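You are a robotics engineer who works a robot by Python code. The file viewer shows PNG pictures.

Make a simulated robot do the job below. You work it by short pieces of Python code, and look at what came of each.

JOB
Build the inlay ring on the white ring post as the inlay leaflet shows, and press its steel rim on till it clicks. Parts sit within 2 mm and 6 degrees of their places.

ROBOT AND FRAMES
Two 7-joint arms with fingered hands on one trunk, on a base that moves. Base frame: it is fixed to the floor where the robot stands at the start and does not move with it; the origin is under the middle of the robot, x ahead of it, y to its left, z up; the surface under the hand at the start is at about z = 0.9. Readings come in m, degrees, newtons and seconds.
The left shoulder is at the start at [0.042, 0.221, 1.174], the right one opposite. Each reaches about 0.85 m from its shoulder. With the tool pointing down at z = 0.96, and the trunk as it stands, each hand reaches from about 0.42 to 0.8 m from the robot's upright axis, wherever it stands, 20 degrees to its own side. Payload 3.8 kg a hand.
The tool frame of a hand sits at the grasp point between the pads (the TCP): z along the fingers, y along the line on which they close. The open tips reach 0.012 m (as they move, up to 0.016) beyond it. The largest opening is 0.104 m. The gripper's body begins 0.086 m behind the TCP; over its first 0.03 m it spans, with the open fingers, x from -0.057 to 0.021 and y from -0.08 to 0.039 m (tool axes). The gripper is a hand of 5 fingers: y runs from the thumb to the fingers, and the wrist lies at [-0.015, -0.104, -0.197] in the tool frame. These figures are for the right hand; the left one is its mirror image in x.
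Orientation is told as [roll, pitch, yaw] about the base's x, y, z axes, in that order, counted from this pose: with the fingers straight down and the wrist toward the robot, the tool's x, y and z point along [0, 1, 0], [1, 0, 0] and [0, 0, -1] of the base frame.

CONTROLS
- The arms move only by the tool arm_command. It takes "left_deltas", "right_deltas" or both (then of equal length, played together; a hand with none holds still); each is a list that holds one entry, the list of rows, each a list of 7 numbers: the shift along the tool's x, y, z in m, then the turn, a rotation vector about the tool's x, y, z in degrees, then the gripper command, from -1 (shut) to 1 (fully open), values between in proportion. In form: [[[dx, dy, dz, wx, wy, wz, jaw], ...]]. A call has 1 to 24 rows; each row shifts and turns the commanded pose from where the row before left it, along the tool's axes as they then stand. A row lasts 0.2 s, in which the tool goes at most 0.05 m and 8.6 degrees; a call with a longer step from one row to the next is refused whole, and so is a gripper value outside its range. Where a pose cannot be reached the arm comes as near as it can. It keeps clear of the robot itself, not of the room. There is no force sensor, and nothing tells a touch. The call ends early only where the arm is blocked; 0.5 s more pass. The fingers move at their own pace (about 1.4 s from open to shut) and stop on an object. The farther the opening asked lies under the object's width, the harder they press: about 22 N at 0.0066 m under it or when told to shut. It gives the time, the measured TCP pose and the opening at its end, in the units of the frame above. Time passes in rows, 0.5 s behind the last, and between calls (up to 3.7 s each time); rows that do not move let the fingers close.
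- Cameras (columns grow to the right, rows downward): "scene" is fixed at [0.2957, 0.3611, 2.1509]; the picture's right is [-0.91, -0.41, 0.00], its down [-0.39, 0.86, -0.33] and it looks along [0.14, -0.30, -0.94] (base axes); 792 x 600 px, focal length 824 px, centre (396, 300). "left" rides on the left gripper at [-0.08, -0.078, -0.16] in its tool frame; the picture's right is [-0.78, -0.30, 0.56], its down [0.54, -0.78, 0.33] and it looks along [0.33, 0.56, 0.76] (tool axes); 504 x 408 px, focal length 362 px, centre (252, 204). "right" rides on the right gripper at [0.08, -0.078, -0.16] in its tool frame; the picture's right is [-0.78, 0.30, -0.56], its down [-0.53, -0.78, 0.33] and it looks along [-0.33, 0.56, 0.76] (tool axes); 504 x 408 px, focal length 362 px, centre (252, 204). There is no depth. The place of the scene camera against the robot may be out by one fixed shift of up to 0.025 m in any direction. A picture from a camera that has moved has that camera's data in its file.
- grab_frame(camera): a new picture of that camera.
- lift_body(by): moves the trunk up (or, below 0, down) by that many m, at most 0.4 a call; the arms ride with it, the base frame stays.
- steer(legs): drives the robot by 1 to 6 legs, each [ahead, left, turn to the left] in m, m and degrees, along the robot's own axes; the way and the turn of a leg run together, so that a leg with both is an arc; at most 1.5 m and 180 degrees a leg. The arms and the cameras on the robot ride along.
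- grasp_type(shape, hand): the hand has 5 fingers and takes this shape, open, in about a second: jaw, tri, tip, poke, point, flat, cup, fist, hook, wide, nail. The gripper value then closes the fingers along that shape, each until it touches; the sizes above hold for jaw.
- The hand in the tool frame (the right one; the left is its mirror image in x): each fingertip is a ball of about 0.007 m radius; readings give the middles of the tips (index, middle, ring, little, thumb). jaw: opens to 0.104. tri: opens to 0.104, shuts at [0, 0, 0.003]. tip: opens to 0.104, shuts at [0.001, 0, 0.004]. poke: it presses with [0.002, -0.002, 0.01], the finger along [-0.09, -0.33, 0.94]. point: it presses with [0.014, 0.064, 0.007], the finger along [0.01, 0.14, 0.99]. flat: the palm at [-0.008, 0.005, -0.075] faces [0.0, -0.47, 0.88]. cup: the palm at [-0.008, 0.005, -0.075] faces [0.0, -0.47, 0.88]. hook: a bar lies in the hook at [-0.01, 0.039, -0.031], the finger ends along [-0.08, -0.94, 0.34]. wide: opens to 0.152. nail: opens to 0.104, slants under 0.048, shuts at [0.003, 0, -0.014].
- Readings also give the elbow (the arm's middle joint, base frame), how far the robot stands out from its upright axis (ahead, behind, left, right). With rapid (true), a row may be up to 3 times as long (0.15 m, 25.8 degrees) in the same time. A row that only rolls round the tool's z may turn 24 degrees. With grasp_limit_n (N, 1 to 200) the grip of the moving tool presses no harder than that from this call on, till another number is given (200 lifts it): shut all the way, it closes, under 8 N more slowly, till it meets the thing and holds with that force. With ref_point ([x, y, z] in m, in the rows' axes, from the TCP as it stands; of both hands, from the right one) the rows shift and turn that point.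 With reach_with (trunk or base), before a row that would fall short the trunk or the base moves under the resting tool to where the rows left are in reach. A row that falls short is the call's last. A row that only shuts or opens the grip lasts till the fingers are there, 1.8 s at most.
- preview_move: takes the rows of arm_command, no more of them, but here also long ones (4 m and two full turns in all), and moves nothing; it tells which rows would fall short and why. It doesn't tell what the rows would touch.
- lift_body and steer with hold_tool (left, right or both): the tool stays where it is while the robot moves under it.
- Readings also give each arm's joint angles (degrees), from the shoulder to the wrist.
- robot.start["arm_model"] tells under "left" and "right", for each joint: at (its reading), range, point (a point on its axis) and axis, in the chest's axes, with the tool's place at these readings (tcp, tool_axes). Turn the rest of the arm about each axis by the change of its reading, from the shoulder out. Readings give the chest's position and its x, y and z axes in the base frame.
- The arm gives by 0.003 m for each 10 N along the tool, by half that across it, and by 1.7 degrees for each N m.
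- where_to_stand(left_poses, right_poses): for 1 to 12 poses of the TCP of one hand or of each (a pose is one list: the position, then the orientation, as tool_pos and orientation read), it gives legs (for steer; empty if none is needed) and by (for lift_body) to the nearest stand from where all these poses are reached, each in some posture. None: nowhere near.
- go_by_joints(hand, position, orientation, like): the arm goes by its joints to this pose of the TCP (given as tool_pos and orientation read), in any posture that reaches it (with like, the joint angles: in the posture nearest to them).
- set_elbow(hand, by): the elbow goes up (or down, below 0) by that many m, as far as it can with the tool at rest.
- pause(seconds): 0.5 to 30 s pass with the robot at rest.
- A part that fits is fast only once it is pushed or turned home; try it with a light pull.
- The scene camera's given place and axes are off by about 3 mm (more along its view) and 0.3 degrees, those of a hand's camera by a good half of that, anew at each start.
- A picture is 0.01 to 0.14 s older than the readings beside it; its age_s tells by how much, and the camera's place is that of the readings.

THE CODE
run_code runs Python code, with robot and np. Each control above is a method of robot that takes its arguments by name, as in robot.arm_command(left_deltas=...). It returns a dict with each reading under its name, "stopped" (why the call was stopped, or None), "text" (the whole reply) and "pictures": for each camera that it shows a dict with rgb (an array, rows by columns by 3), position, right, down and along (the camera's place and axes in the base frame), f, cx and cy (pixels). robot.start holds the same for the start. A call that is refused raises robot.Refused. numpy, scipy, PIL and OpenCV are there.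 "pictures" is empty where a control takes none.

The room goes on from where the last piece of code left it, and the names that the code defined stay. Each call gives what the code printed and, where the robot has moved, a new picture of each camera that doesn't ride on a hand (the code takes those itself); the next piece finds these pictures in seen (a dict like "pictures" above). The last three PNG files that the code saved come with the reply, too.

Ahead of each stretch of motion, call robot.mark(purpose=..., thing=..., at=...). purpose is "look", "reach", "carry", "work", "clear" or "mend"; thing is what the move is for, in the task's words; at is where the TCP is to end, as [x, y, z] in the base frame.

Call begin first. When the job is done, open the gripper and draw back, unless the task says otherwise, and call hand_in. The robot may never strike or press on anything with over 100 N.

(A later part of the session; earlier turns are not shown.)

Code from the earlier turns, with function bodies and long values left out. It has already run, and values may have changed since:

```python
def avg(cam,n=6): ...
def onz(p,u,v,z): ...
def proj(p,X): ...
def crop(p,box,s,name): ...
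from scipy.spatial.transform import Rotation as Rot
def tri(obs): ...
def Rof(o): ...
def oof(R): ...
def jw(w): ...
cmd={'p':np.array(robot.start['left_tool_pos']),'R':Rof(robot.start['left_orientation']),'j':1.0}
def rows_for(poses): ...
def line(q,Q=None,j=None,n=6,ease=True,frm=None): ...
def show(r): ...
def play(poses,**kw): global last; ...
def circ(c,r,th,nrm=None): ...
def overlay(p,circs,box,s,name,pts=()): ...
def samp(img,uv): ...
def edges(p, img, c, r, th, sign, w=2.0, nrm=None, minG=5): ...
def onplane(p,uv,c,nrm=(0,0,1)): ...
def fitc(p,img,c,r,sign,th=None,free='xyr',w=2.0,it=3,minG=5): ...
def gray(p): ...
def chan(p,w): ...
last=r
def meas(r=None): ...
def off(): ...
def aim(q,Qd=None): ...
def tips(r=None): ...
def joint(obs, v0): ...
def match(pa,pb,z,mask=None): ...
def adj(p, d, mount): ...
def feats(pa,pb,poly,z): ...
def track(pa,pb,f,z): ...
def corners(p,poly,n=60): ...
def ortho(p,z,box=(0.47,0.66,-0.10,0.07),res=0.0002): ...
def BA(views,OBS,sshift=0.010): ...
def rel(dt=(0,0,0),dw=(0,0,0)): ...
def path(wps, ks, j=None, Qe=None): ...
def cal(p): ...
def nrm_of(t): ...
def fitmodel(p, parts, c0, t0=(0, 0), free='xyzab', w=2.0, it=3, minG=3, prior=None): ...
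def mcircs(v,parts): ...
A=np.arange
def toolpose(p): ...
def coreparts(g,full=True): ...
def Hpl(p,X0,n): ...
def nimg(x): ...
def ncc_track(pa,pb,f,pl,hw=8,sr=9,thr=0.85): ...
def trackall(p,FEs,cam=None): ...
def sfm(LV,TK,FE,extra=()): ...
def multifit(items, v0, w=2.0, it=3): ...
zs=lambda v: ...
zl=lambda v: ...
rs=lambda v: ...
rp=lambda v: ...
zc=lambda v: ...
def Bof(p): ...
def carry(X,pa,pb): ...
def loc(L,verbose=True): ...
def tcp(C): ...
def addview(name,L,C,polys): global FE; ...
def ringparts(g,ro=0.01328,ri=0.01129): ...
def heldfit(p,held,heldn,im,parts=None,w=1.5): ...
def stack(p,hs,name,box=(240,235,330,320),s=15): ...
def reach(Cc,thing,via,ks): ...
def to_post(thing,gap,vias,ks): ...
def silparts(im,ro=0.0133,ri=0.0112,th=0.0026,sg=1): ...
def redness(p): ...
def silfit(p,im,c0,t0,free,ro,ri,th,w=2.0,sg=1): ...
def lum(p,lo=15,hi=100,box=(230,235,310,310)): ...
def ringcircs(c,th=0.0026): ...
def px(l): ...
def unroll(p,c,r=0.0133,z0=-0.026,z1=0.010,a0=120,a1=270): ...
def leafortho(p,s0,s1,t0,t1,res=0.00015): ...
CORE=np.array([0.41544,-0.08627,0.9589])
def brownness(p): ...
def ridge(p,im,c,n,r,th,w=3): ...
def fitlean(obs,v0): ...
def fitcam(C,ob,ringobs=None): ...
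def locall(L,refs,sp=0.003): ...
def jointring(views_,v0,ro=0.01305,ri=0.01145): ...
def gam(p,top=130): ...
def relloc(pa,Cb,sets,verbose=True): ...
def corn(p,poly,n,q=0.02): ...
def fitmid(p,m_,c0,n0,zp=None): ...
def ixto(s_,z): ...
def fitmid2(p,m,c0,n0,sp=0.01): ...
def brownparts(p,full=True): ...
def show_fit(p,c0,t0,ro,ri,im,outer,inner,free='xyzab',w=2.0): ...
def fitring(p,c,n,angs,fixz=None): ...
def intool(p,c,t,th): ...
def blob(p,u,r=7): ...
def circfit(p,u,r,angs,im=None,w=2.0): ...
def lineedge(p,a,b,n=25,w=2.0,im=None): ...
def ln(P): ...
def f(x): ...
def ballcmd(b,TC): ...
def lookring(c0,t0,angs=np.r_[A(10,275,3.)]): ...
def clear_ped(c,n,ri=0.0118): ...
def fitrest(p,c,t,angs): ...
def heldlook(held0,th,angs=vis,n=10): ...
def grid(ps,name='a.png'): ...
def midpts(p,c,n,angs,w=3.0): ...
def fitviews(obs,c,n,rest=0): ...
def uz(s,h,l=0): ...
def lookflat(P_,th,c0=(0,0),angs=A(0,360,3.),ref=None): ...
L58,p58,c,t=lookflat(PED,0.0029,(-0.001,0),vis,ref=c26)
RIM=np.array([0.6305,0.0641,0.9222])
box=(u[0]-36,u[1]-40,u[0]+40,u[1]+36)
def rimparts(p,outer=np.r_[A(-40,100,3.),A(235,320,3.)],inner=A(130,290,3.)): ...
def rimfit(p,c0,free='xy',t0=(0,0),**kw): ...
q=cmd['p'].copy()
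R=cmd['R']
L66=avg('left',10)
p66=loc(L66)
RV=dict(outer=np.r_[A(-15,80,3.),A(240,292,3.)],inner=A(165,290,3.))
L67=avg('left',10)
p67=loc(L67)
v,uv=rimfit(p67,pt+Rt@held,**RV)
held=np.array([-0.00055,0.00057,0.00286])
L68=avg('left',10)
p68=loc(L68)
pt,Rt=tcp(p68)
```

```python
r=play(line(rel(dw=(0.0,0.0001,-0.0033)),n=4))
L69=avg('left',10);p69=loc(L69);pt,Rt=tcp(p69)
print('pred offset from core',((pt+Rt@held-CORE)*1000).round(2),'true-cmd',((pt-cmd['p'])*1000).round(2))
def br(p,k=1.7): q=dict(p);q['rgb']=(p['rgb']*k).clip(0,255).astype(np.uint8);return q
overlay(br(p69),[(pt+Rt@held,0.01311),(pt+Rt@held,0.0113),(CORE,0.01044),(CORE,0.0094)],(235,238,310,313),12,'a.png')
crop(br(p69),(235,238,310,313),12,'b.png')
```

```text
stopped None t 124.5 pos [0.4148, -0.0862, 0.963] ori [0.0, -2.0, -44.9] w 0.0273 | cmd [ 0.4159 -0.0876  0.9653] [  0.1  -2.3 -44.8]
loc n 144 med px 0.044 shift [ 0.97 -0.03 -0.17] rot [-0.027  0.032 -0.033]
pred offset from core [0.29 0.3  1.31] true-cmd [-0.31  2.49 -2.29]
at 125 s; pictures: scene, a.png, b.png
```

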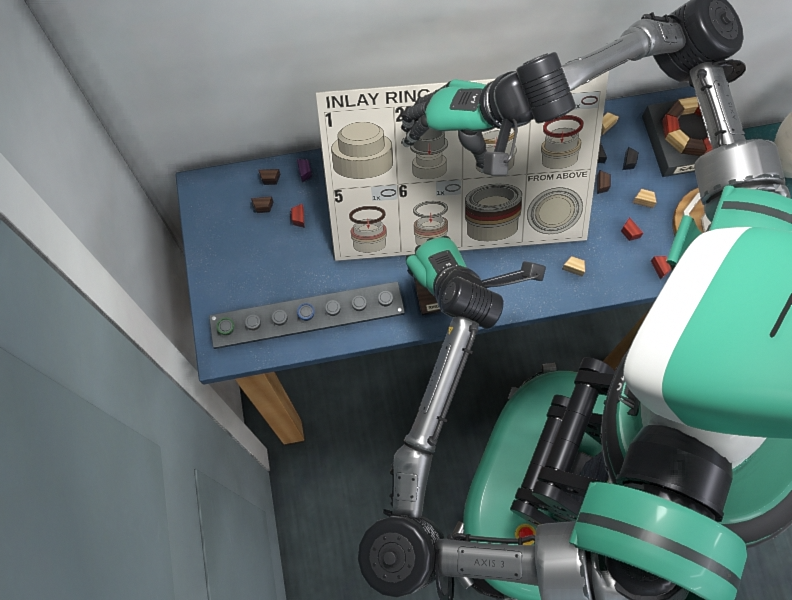

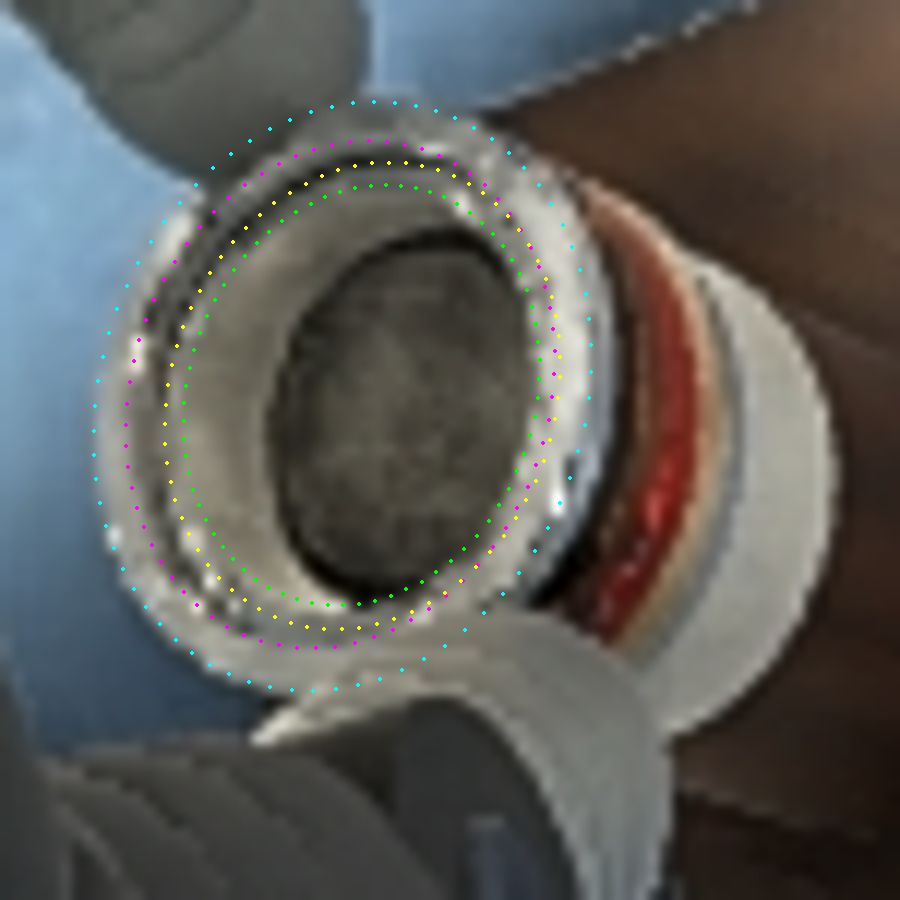

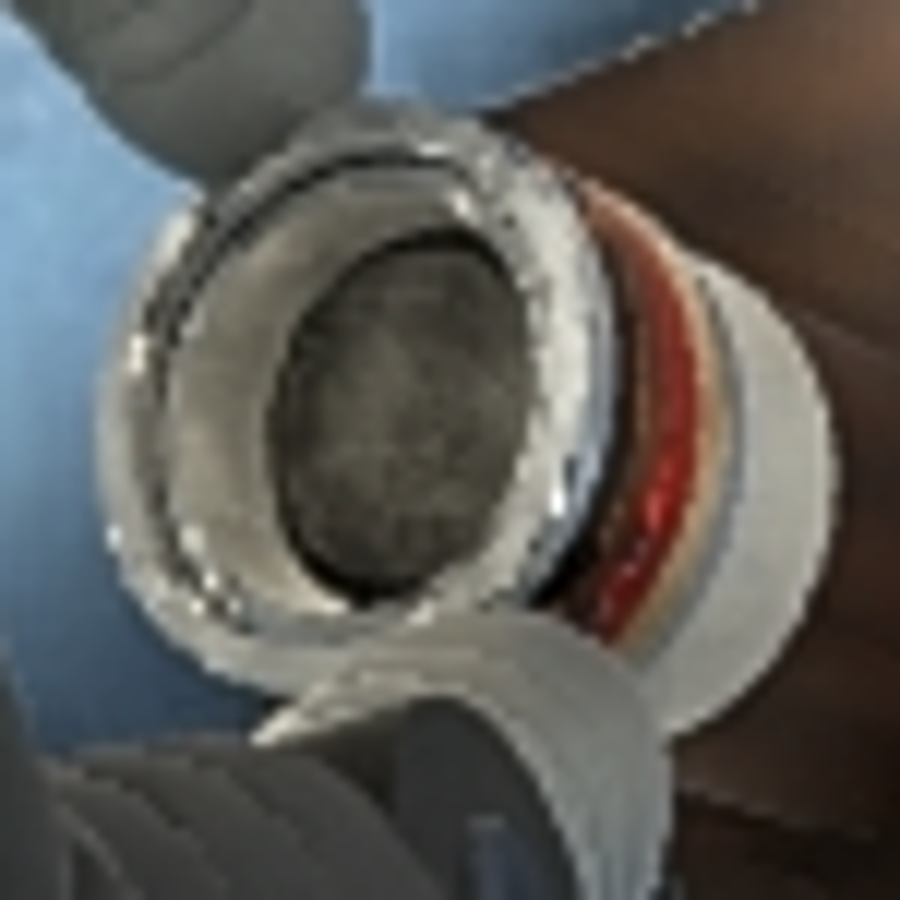

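```python
r=play(line(rel(dw=(-0.0002,-0.0003,-0.0010)),n=2))
L70=avg('left',12);p70=loc(L70);pt,Rt=tcp(p70)
print('pred offset from core',((pt+Rt@held-CORE)*1000).round(2),'true-cmd',((pt-cmd['p'])*1000).round(2),tips()[0]*1000)
overlay(br(p70),[(pt+Rt@held,0.01311),(pt+Rt@held,0.0113),(CORE,0.01044),(CORE,0.0094)],(235,238,310,313),12,'a.png')
crop(br(p70),(235,238,310,313),12,'b.png')
```

```text
stopped None t 125.1 pos [0.4157, -0.0865, 0.9633] ori [0.0, -2.2, -44.9] w 0.0273 | cmd [ 0.4157 -0.0879  0.9643] [  0.1  -2.3 -44.8]
loc n 148 med px 0.043 shift [ 2.27 -0.21  0.19] rot [-0.011  0.037  0.001]
pred offset from core [-0.23 -0.28  1.03] true-cmd [-0.63  2.21 -1.57] [[  0.   18.7   3. ]
 [  0.2 -20.2   2. ]]
at 125 s; pictures: scene, a.png, b.png
```

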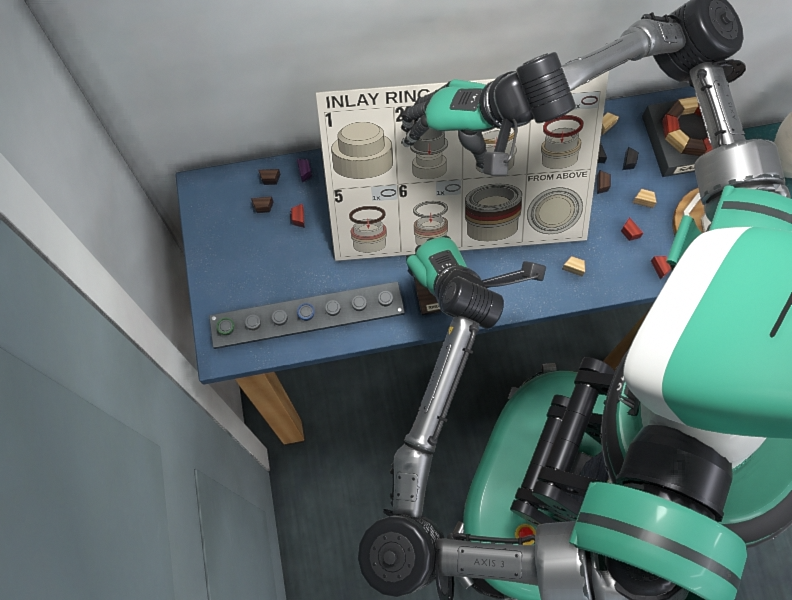

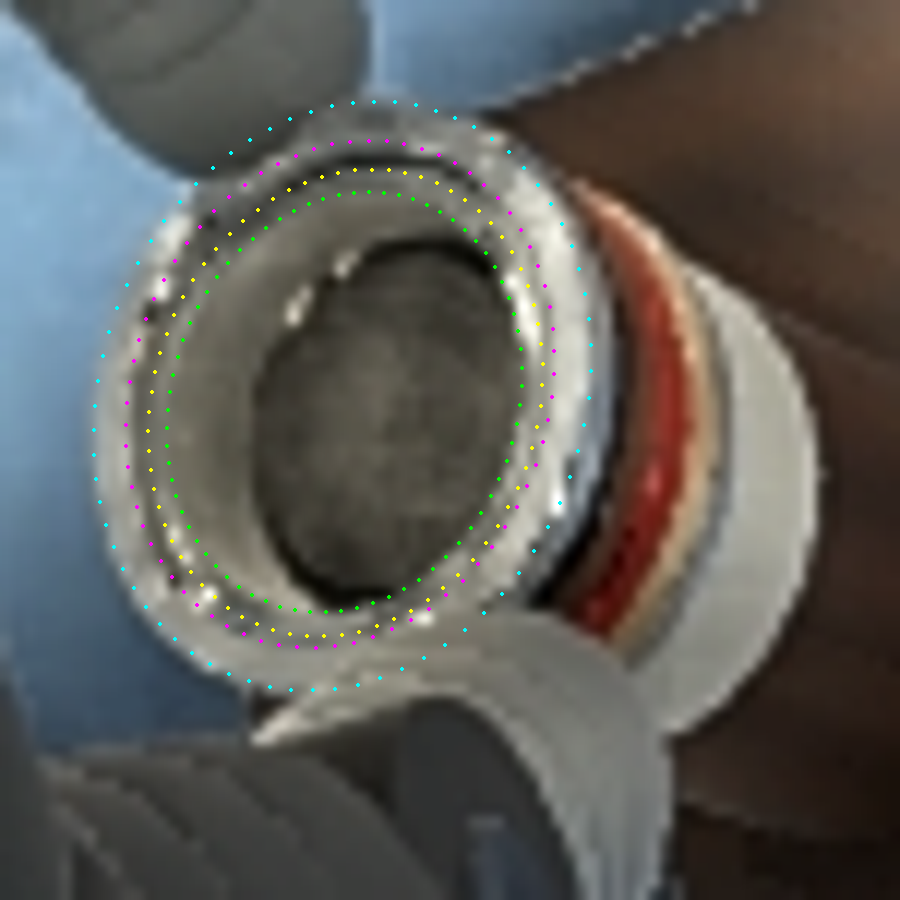

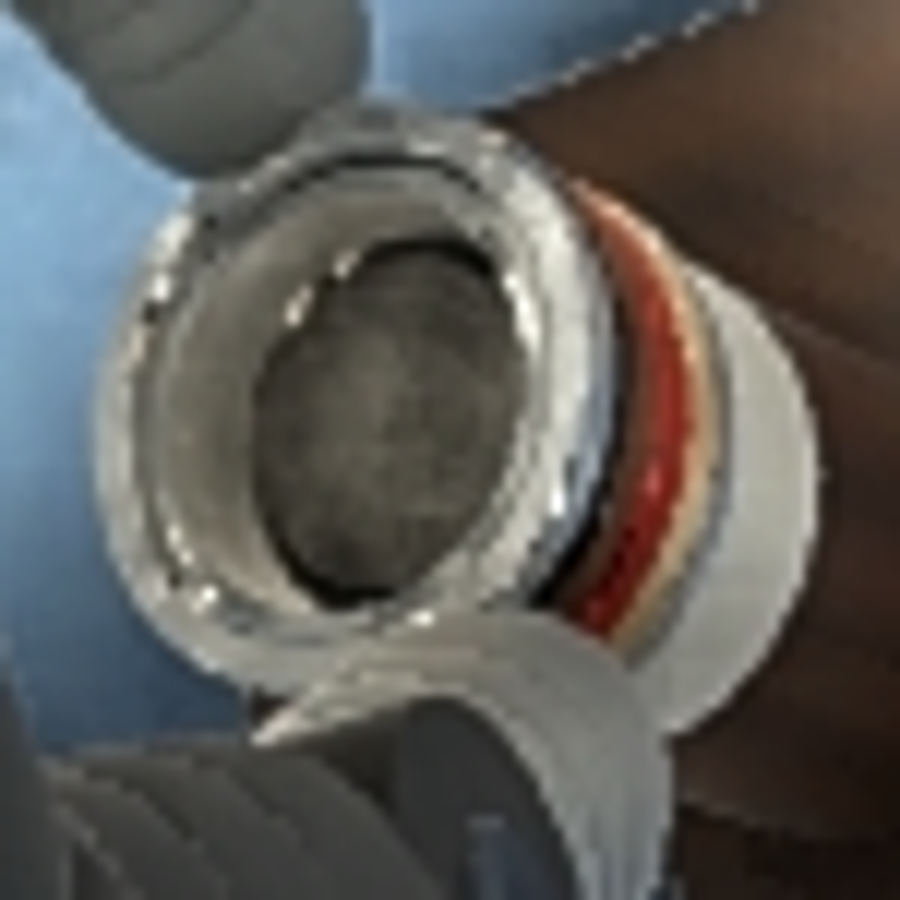

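```python
Q0=cmd['R']@Rot.from_rotvec(np.radians([1.8,0,0])).as_matrix()
Rt0=Rt@Rot.from_rotvec(np.radians([1.8,0,0])).as_matrix()
TCp=np.array([-0.0006,0.0023,-0.0020])
g_=CORE+[0,0,0.001]-Rt0@np.array([-0.0007,0,0.0135]);q=g_-TCp;p0=cmd['p'].copy();R=cmd['R']
robot.mark(purpose="reach",thing="steel rim",at=g_.round(4).tolist())
up=q+[0,0,0.003]
ps=[(p0,R,jw(0.034))]+line(up,Q0,jw(0.034),n=3,frm=(p0,R,jw(0.034)))+[(up-[0,0,0.0008],Q0,jw(0.024)),(q,Q0,jw(0.015))]
r=play(ps,grasp_limit_n=200)
L71=avg('left',12);p71=loc(L71);pt,Rt=tcp(p71);t,_=tips()
print('tips - core',((pt+t@Rt.T-CORE)@Rt*1000).round(1),'true-cmd',((pt-cmd['p'])*1000).round(2),'tcp-core',((pt-CORE)*1000).round(2))
u=proj(p71,CORE).astype(int);box=(u[0]-38,u[1]-45,u[0]+45,u[1]+40)
overlay(br(p71),[(CORE+[0,0,0.001],0.01311),(CORE+[0,0,0.001],0.0113),(CORE,0.01044),(CORE,0.0094)],box,11,'a.png')
crop(br(p71),box,11,'b.png')
```

```text
stopped None t 128.4 pos [0.415, -0.0857, 0.9723] ori [0.3, -0.2, -44.9] w 0.0181 | cmd [ 0.4165 -0.088   0.9754] [  0.1  -0.5 -44.8]
loc n 147 med px 0.041 shift [ 0.89 -0.79 -0.52] rot [-0.067  0.019 -0.073]
tips - core [[ -1.4  10.  -12.4]
 [ -0.1 -10.5 -13.3]] true-cmd [-0.96  2.21 -2.1 ] tcp-core [ 0.08  0.43 14.4 ]
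at 128 s; pictures: scene, a.png, b.png
```

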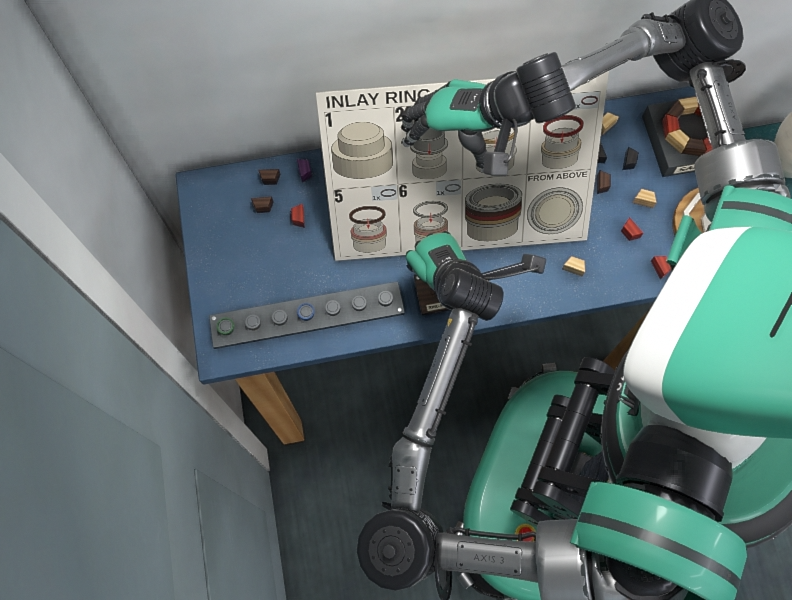

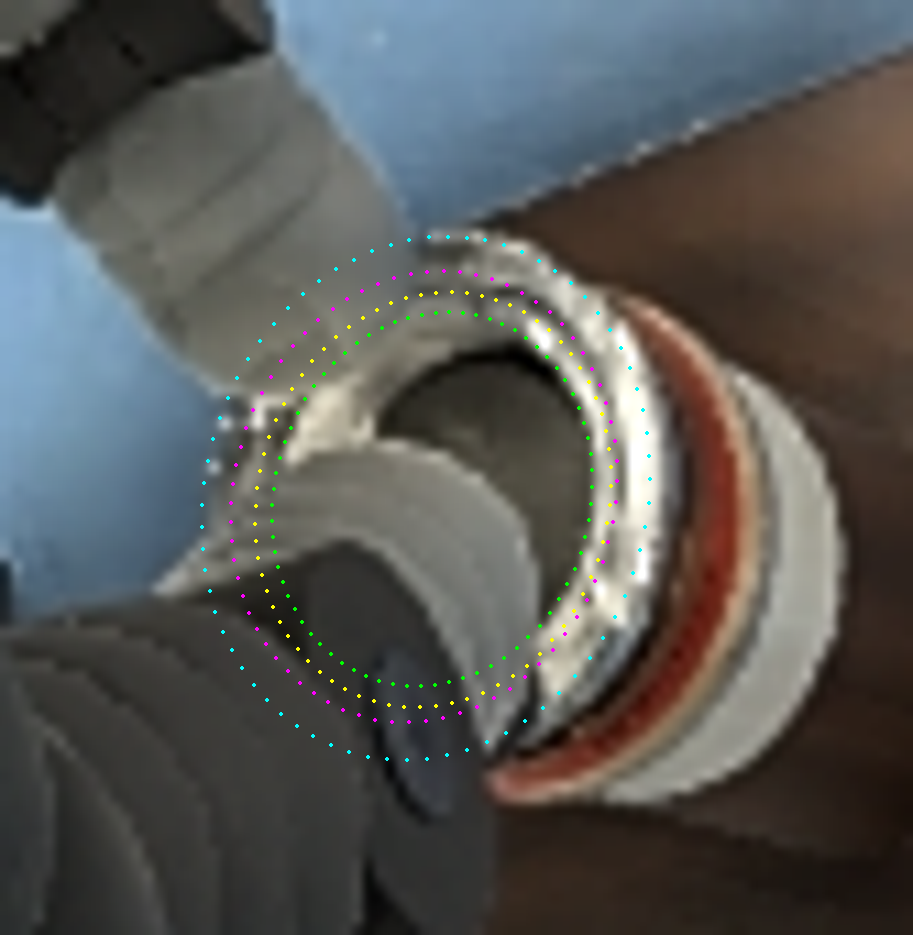

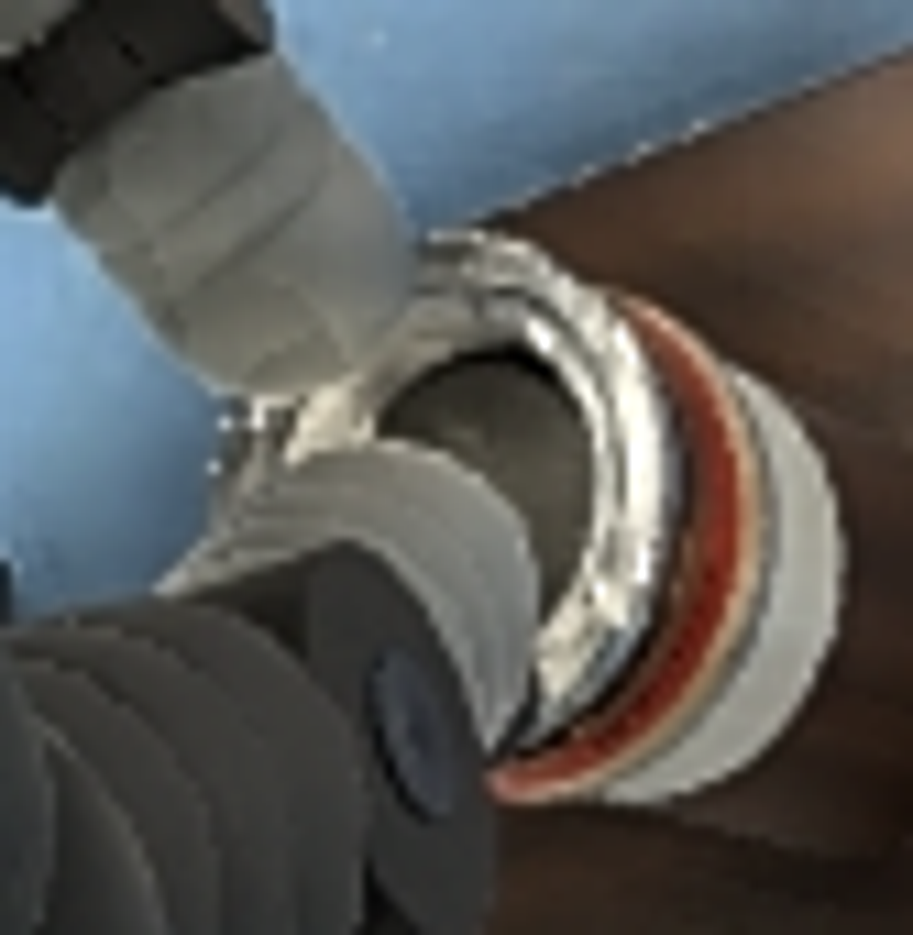

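```python
r=play([(rel(dw=(0,0,-0.0015)),cmd['R'],jw(0.019))])
def presslook(h=0.001):
    L=avg('left',12);p=loc(L);pt,Rt=tcp(p);t,_=tips()
    print('tips in tool',(t*1000).round(1).tolist(),'tips - core',((pt+t@Rt.T-CORE)@Rt*1000).round(1).tolist(),'true-cmd',((pt-cmd['p'])*1000).round(2),'tcp-core',((pt-CORE)*1000).round(2))
    u=proj(p,CORE).astype(int);box=(u[0]-38,u[1]-45,u[0]+45,u[1]+40)
    overlay(br(p),[(CORE+[0,0,h],0.01311),(CORE+[0,0,h],0.0113),(CORE,0.01044),(CORE,0.0094)],box,11,'a.png')
    crop(br(p),box,11,'b.png');return L,p
L72,p72=presslook()
```

```text
stopped None t 128.9 pos [0.4156, -0.0875, 0.9709] ori [0.3, -0.2, -44.9] w 0.0144 | cmd [ 0.4165 -0.088   0.9739] [  0.1  -0.5 -44.8]
loc n 149 med px 0.035 shift [ 0.71  0.16 -0.38] rot [-0.066  0.02  -0.003]
tips in tool [[0.0, 15.0, 3.6], [0.9, -15.8, 3.4]] tips - core [[0.5, 14.9, -9.4], [1.4, -15.9, -9.6]] true-cmd [-0.83  2.19 -1.95] tcp-core [ 0.21  0.42 13.05]
at 129 s; pictures: scene, a.png, b.png
```

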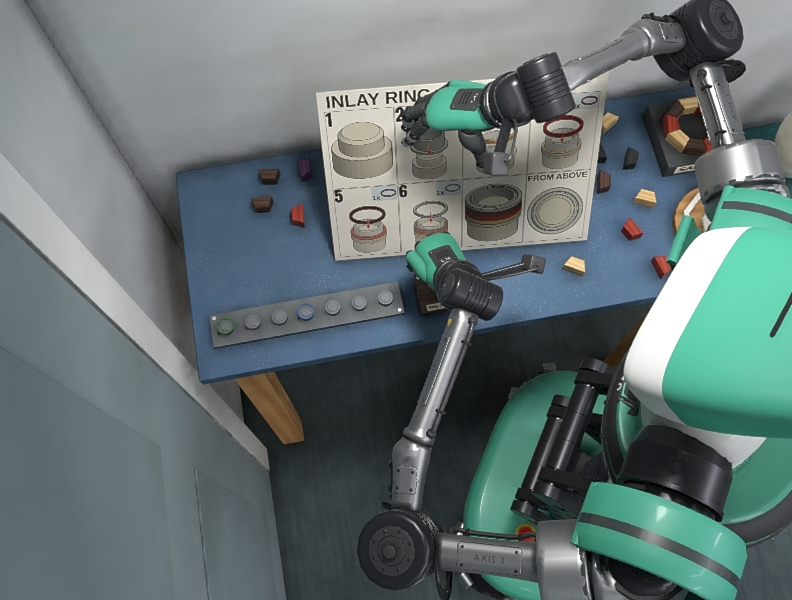

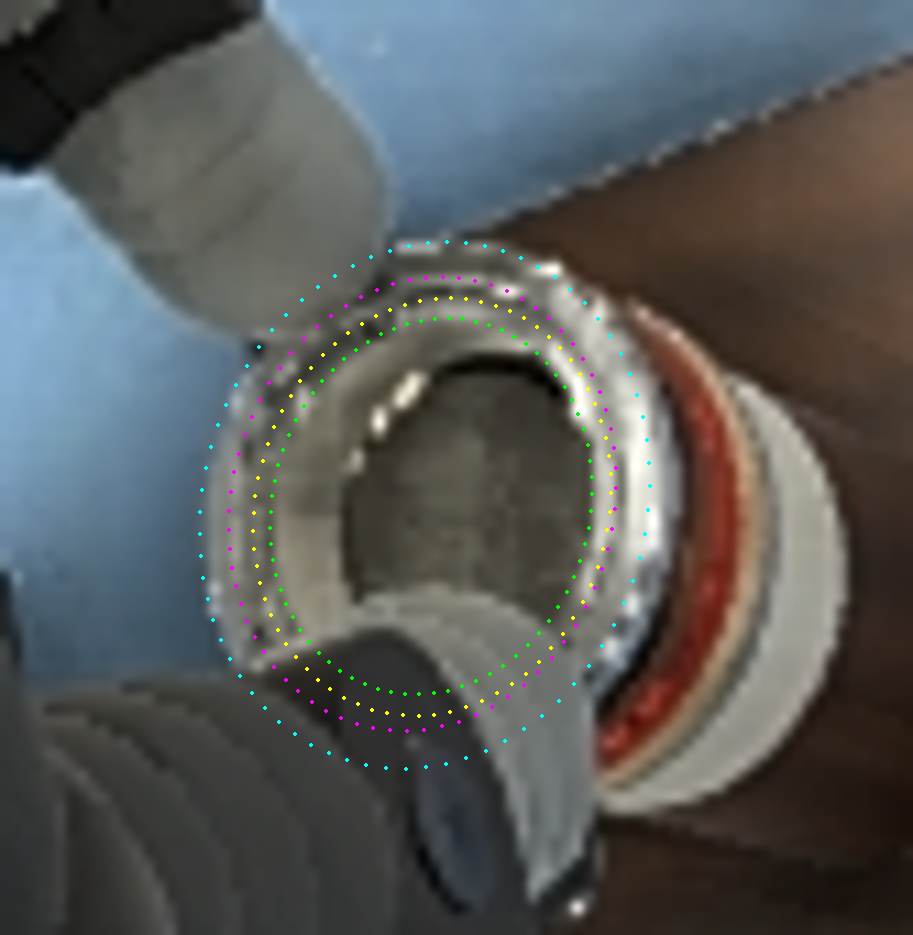

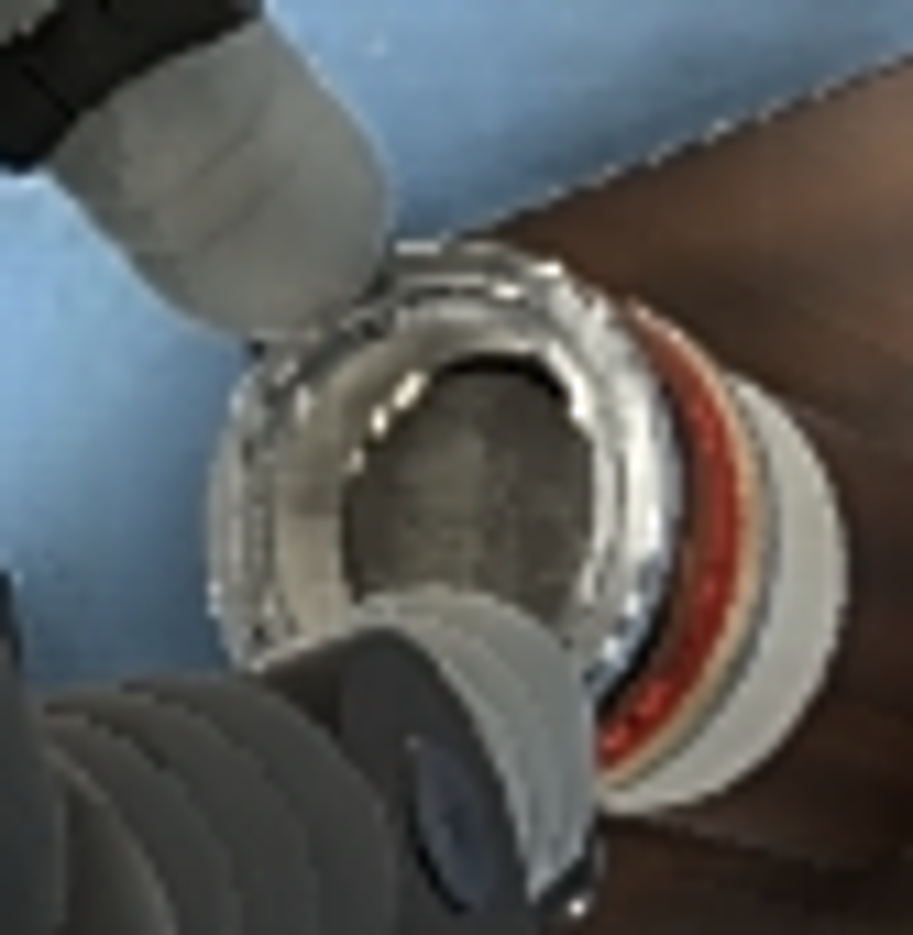

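```python
r=play([(rel(dt=(-0.0003,0.0003,0)),cmd['R'],jw(0.0168))])
L73,p73=presslook()
```

```text
stopped None t 129.6 pos [0.4157, -0.0875, 0.9709] ori [0.3, -0.2, -44.9] w 0.0148 | cmd [ 0.4165 -0.0885  0.9739] [  0.1  -0.5 -44.8]
loc n 145 med px 0.037 shift [ 0.71  0.13 -0.46] rot [-0.058  0.03  -0.001]
tips in tool [[0.2, 16.4, 3.7], [0.9, -15.8, 3.4]] tips - core [[0.8, 16.3, -9.3], [1.5, -15.9, -9.6]] true-cmd [-0.74  2.67 -2.02] tcp-core [ 0.3   0.47 12.98]
at 130 s; pictures: scene, a.png, b.png
```

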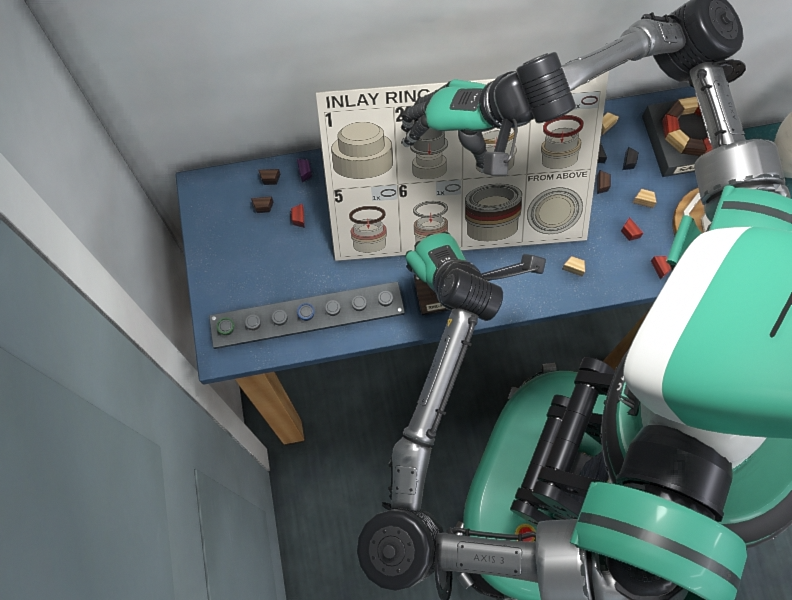

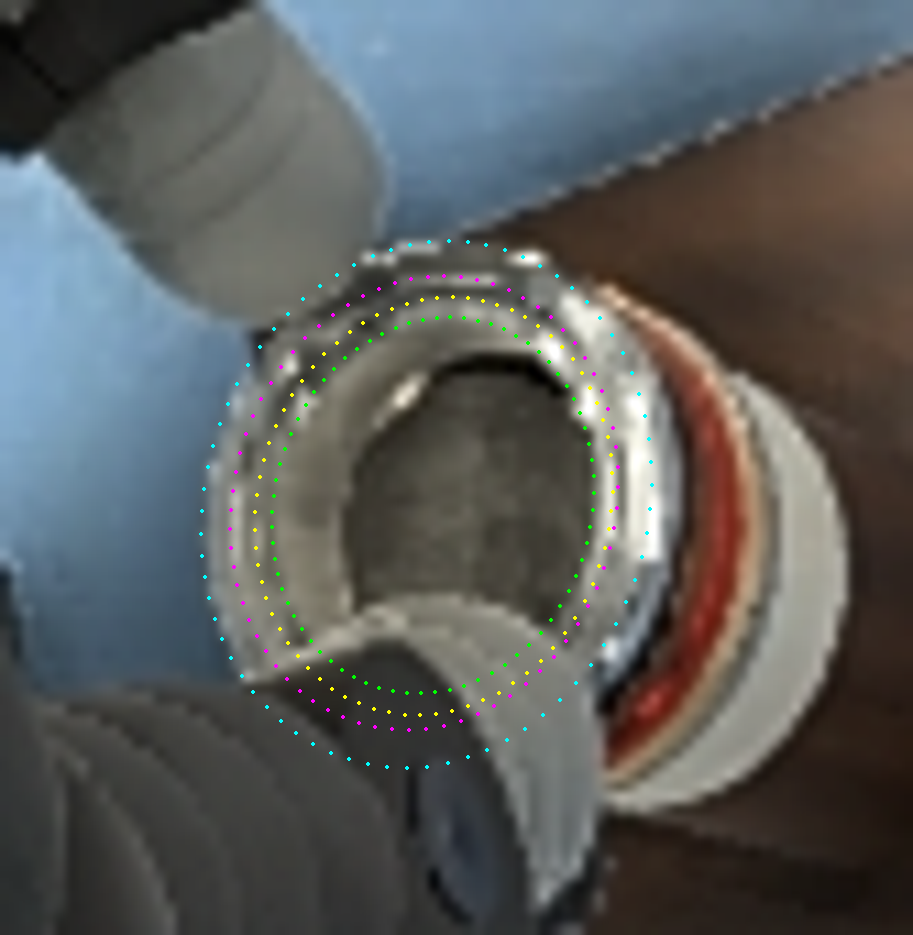

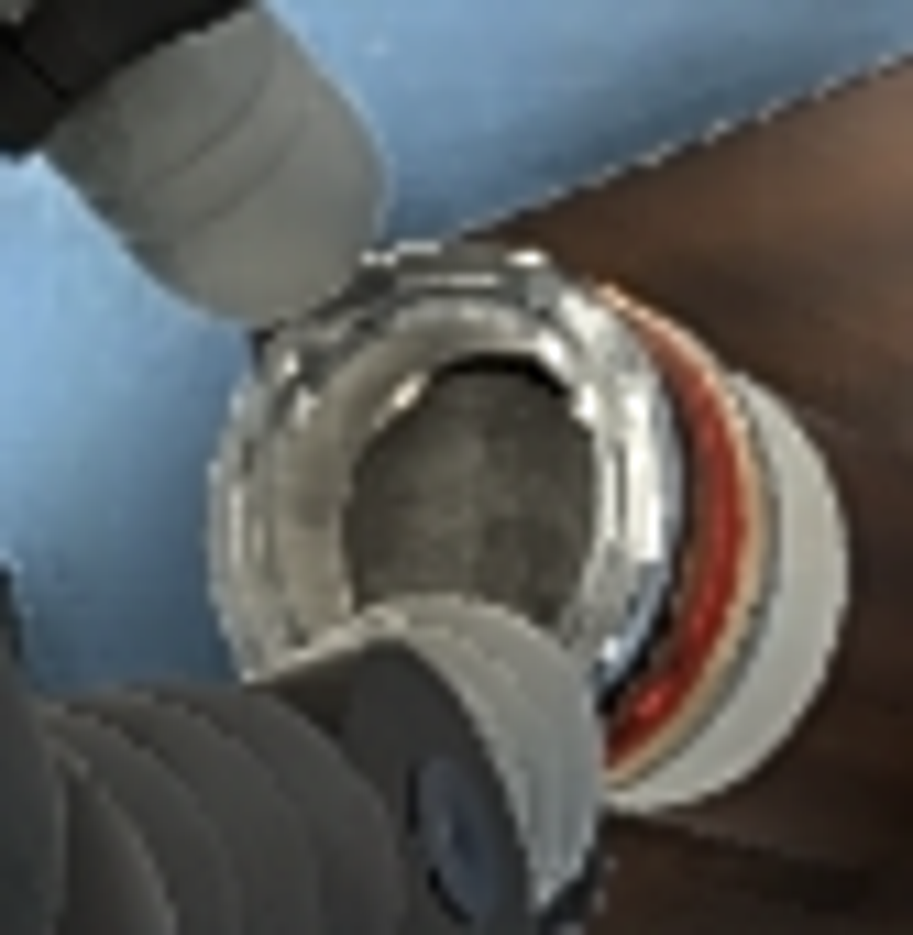

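```python
r=play([(rel(dw=(0,0,0.0008)),cmd['R'],jw(0.0125))])
L74,p74=presslook()
print(last['left_fingertips'])
```

```text
stopped None t 130.3 pos [0.4161, -0.0869, 0.9725] ori [0.4, -0.2, -44.9] w 0.0116 | cmd [ 0.4165 -0.0885  0.9747] [  0.1  -0.5 -44.8]
loc n 147 med px 0.04 shift [ 0.69 -0.32 -0.5 ] rot [-0.086  0.007  0.053]
tips in tool [[-1.2, 13.3, 4.0], [-0.8, -14.1, 3.5]] tips - core [[-0.5, 13.4, -9.7], [-0.1, -14.0, -10.2]] true-cmd [-0.53  2.63 -2.11] tcp-core [ 0.52  0.43 13.69]
[[-0.0012, 0.0133, 0.004], [0.0085, -0.0034, -0.0463], [0.025, -0.0061, -0.0538], [0.036, -0.0086, -0.0627], [-0.0008, -0.0141, 0.0035]]
at 130 s; pictures: scene, a.png, b.png
```

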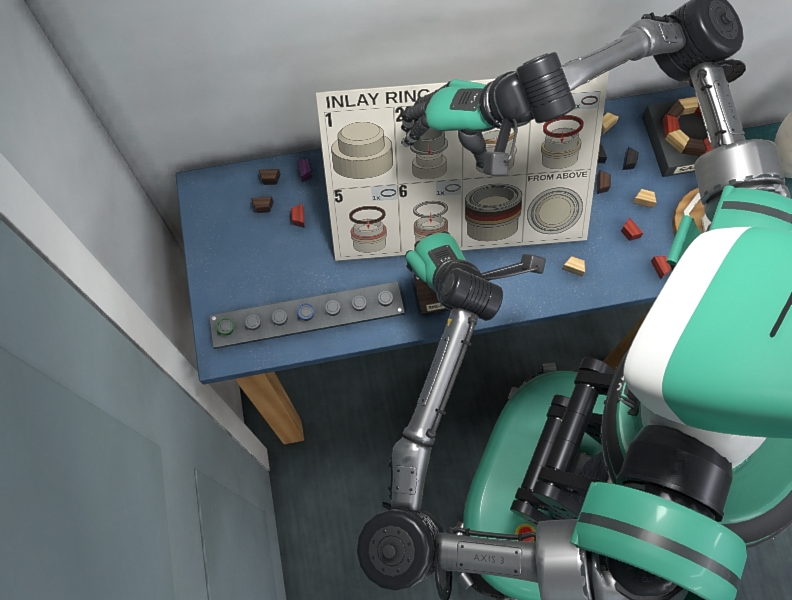

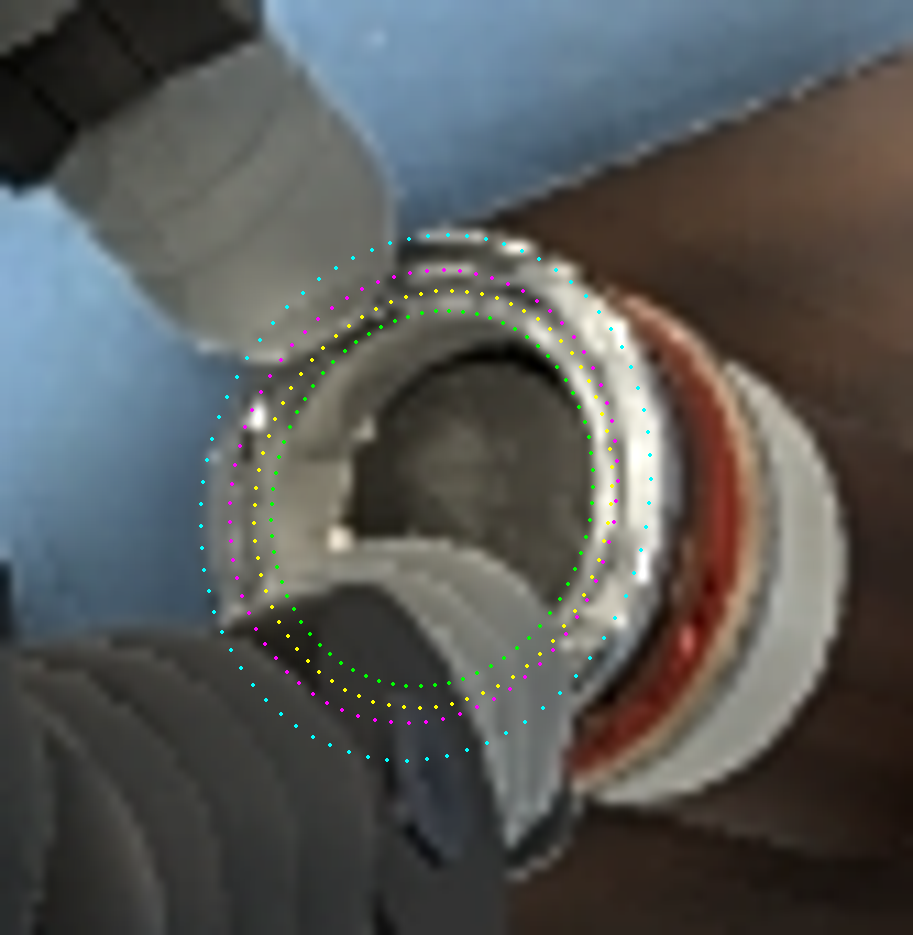

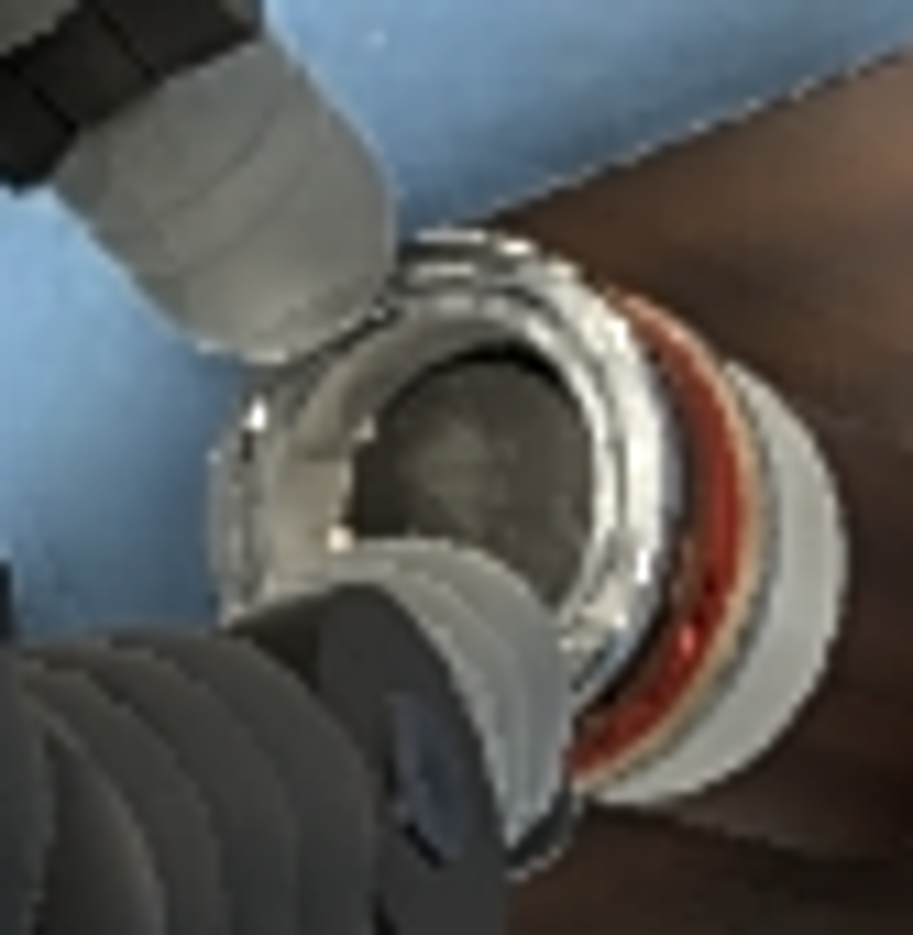

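```python
robot.mark(purpose="work",thing="steel rim",at=[0.4157,-0.0860,0.968])
r=play(line(rel(dt=(0,0.0003,0),dw=(0,0,-0.008)),n=6))
L75,p75=presslook(0.0)
```

```text
stopped None t 131.6 pos [0.4163, -0.0867, 0.9681] ori [0.2, -0.4, -44.9] w 0.0124 | cmd [ 0.4167 -0.0887  0.9667] [  0.1  -0.5 -44.8]
loc n 150 med px 0.046 shift [ 0.15 -0.84 -0.92] rot [-0.084  0.017 -0.087]
tips in tool [[-1.2, 13.3, 4.0], [-0.8, -14.1, 3.5]] tips - core [[-0.5, 14.2, -5.9], [-0.1, -13.2, -6.4]] true-cmd [-0.21  2.28  2.11] tcp-core [ 1.05 -0.13  9.92]
at 132 s; pictures: scene, a.png, b.png
```

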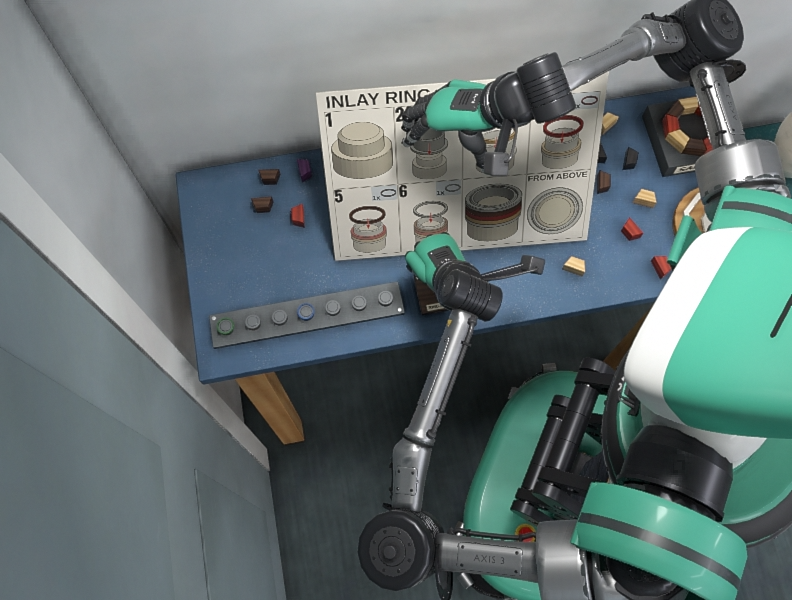

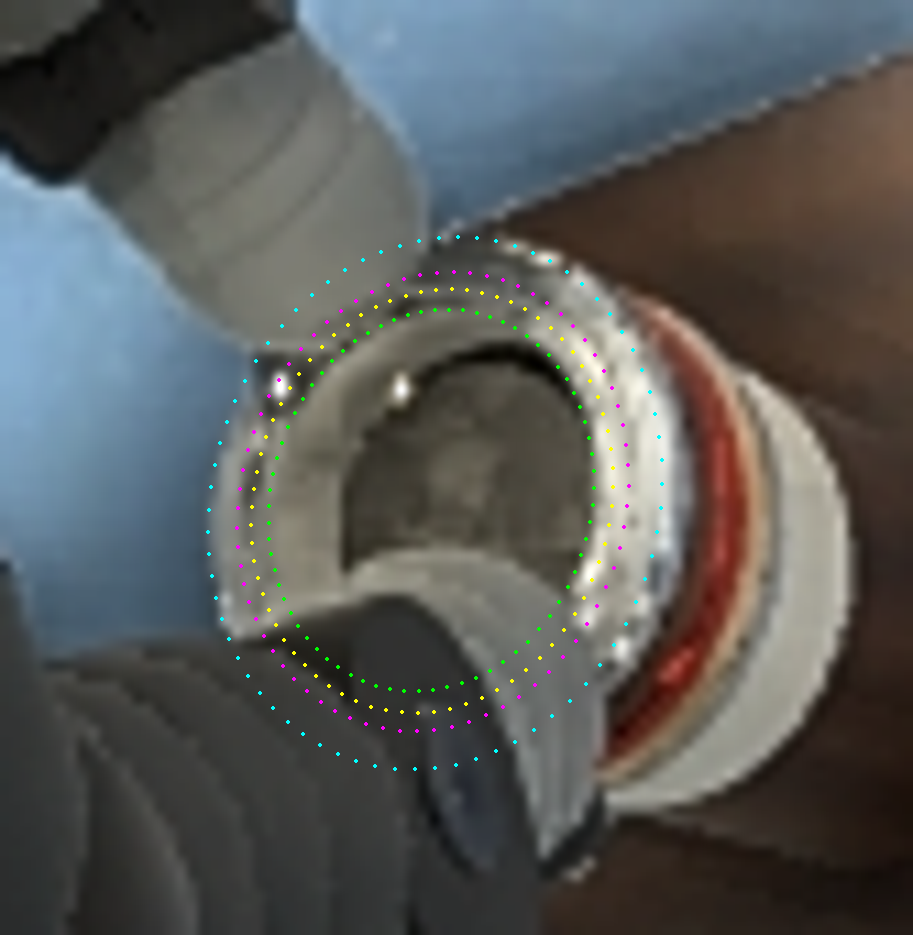

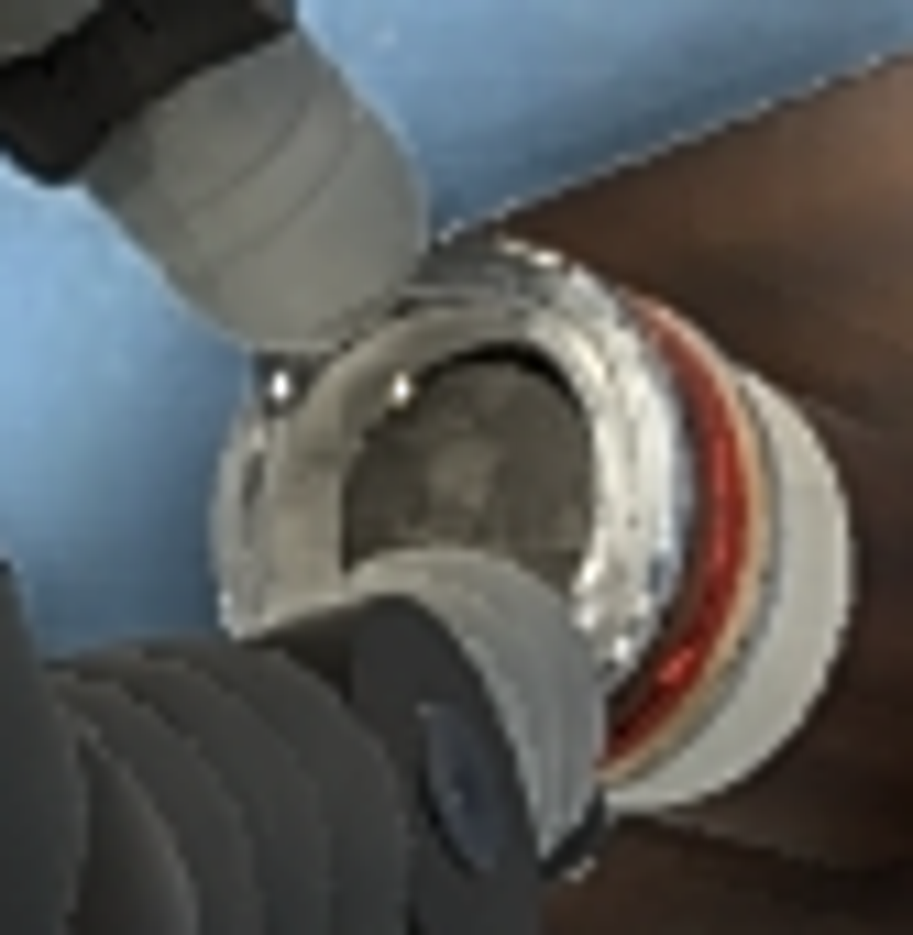

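```python
r=play(line(rel(dw=(-0.0003,0.0002,-0.0032)),n=3))
L76,p76=presslook(0.0)
```

```text
stopped None t 132.7 pos [0.416, -0.0865, 0.9679] ori [0.4, -0.6, -44.9] w 0.0134 | cmd [ 0.4164 -0.0885  0.9635] [  0.1  -0.5 -44.8]
loc n 145 med px 0.041 shift [ 1.25 -0.4  -0.15] rot [ 0.019 -0.064  0.042]
tips in tool [[-1.2, 13.3, 4.0], [-0.8, -14.1, 3.5]] tips - core [[-0.7, 13.9, -5.7], [-0.3, -13.5, -6.2]] true-cmd [-0.31  2.2   5.07] tcp-core [ 0.65 -0.    9.67]
at 133 s; pictures: scene, a.png, b.png
```

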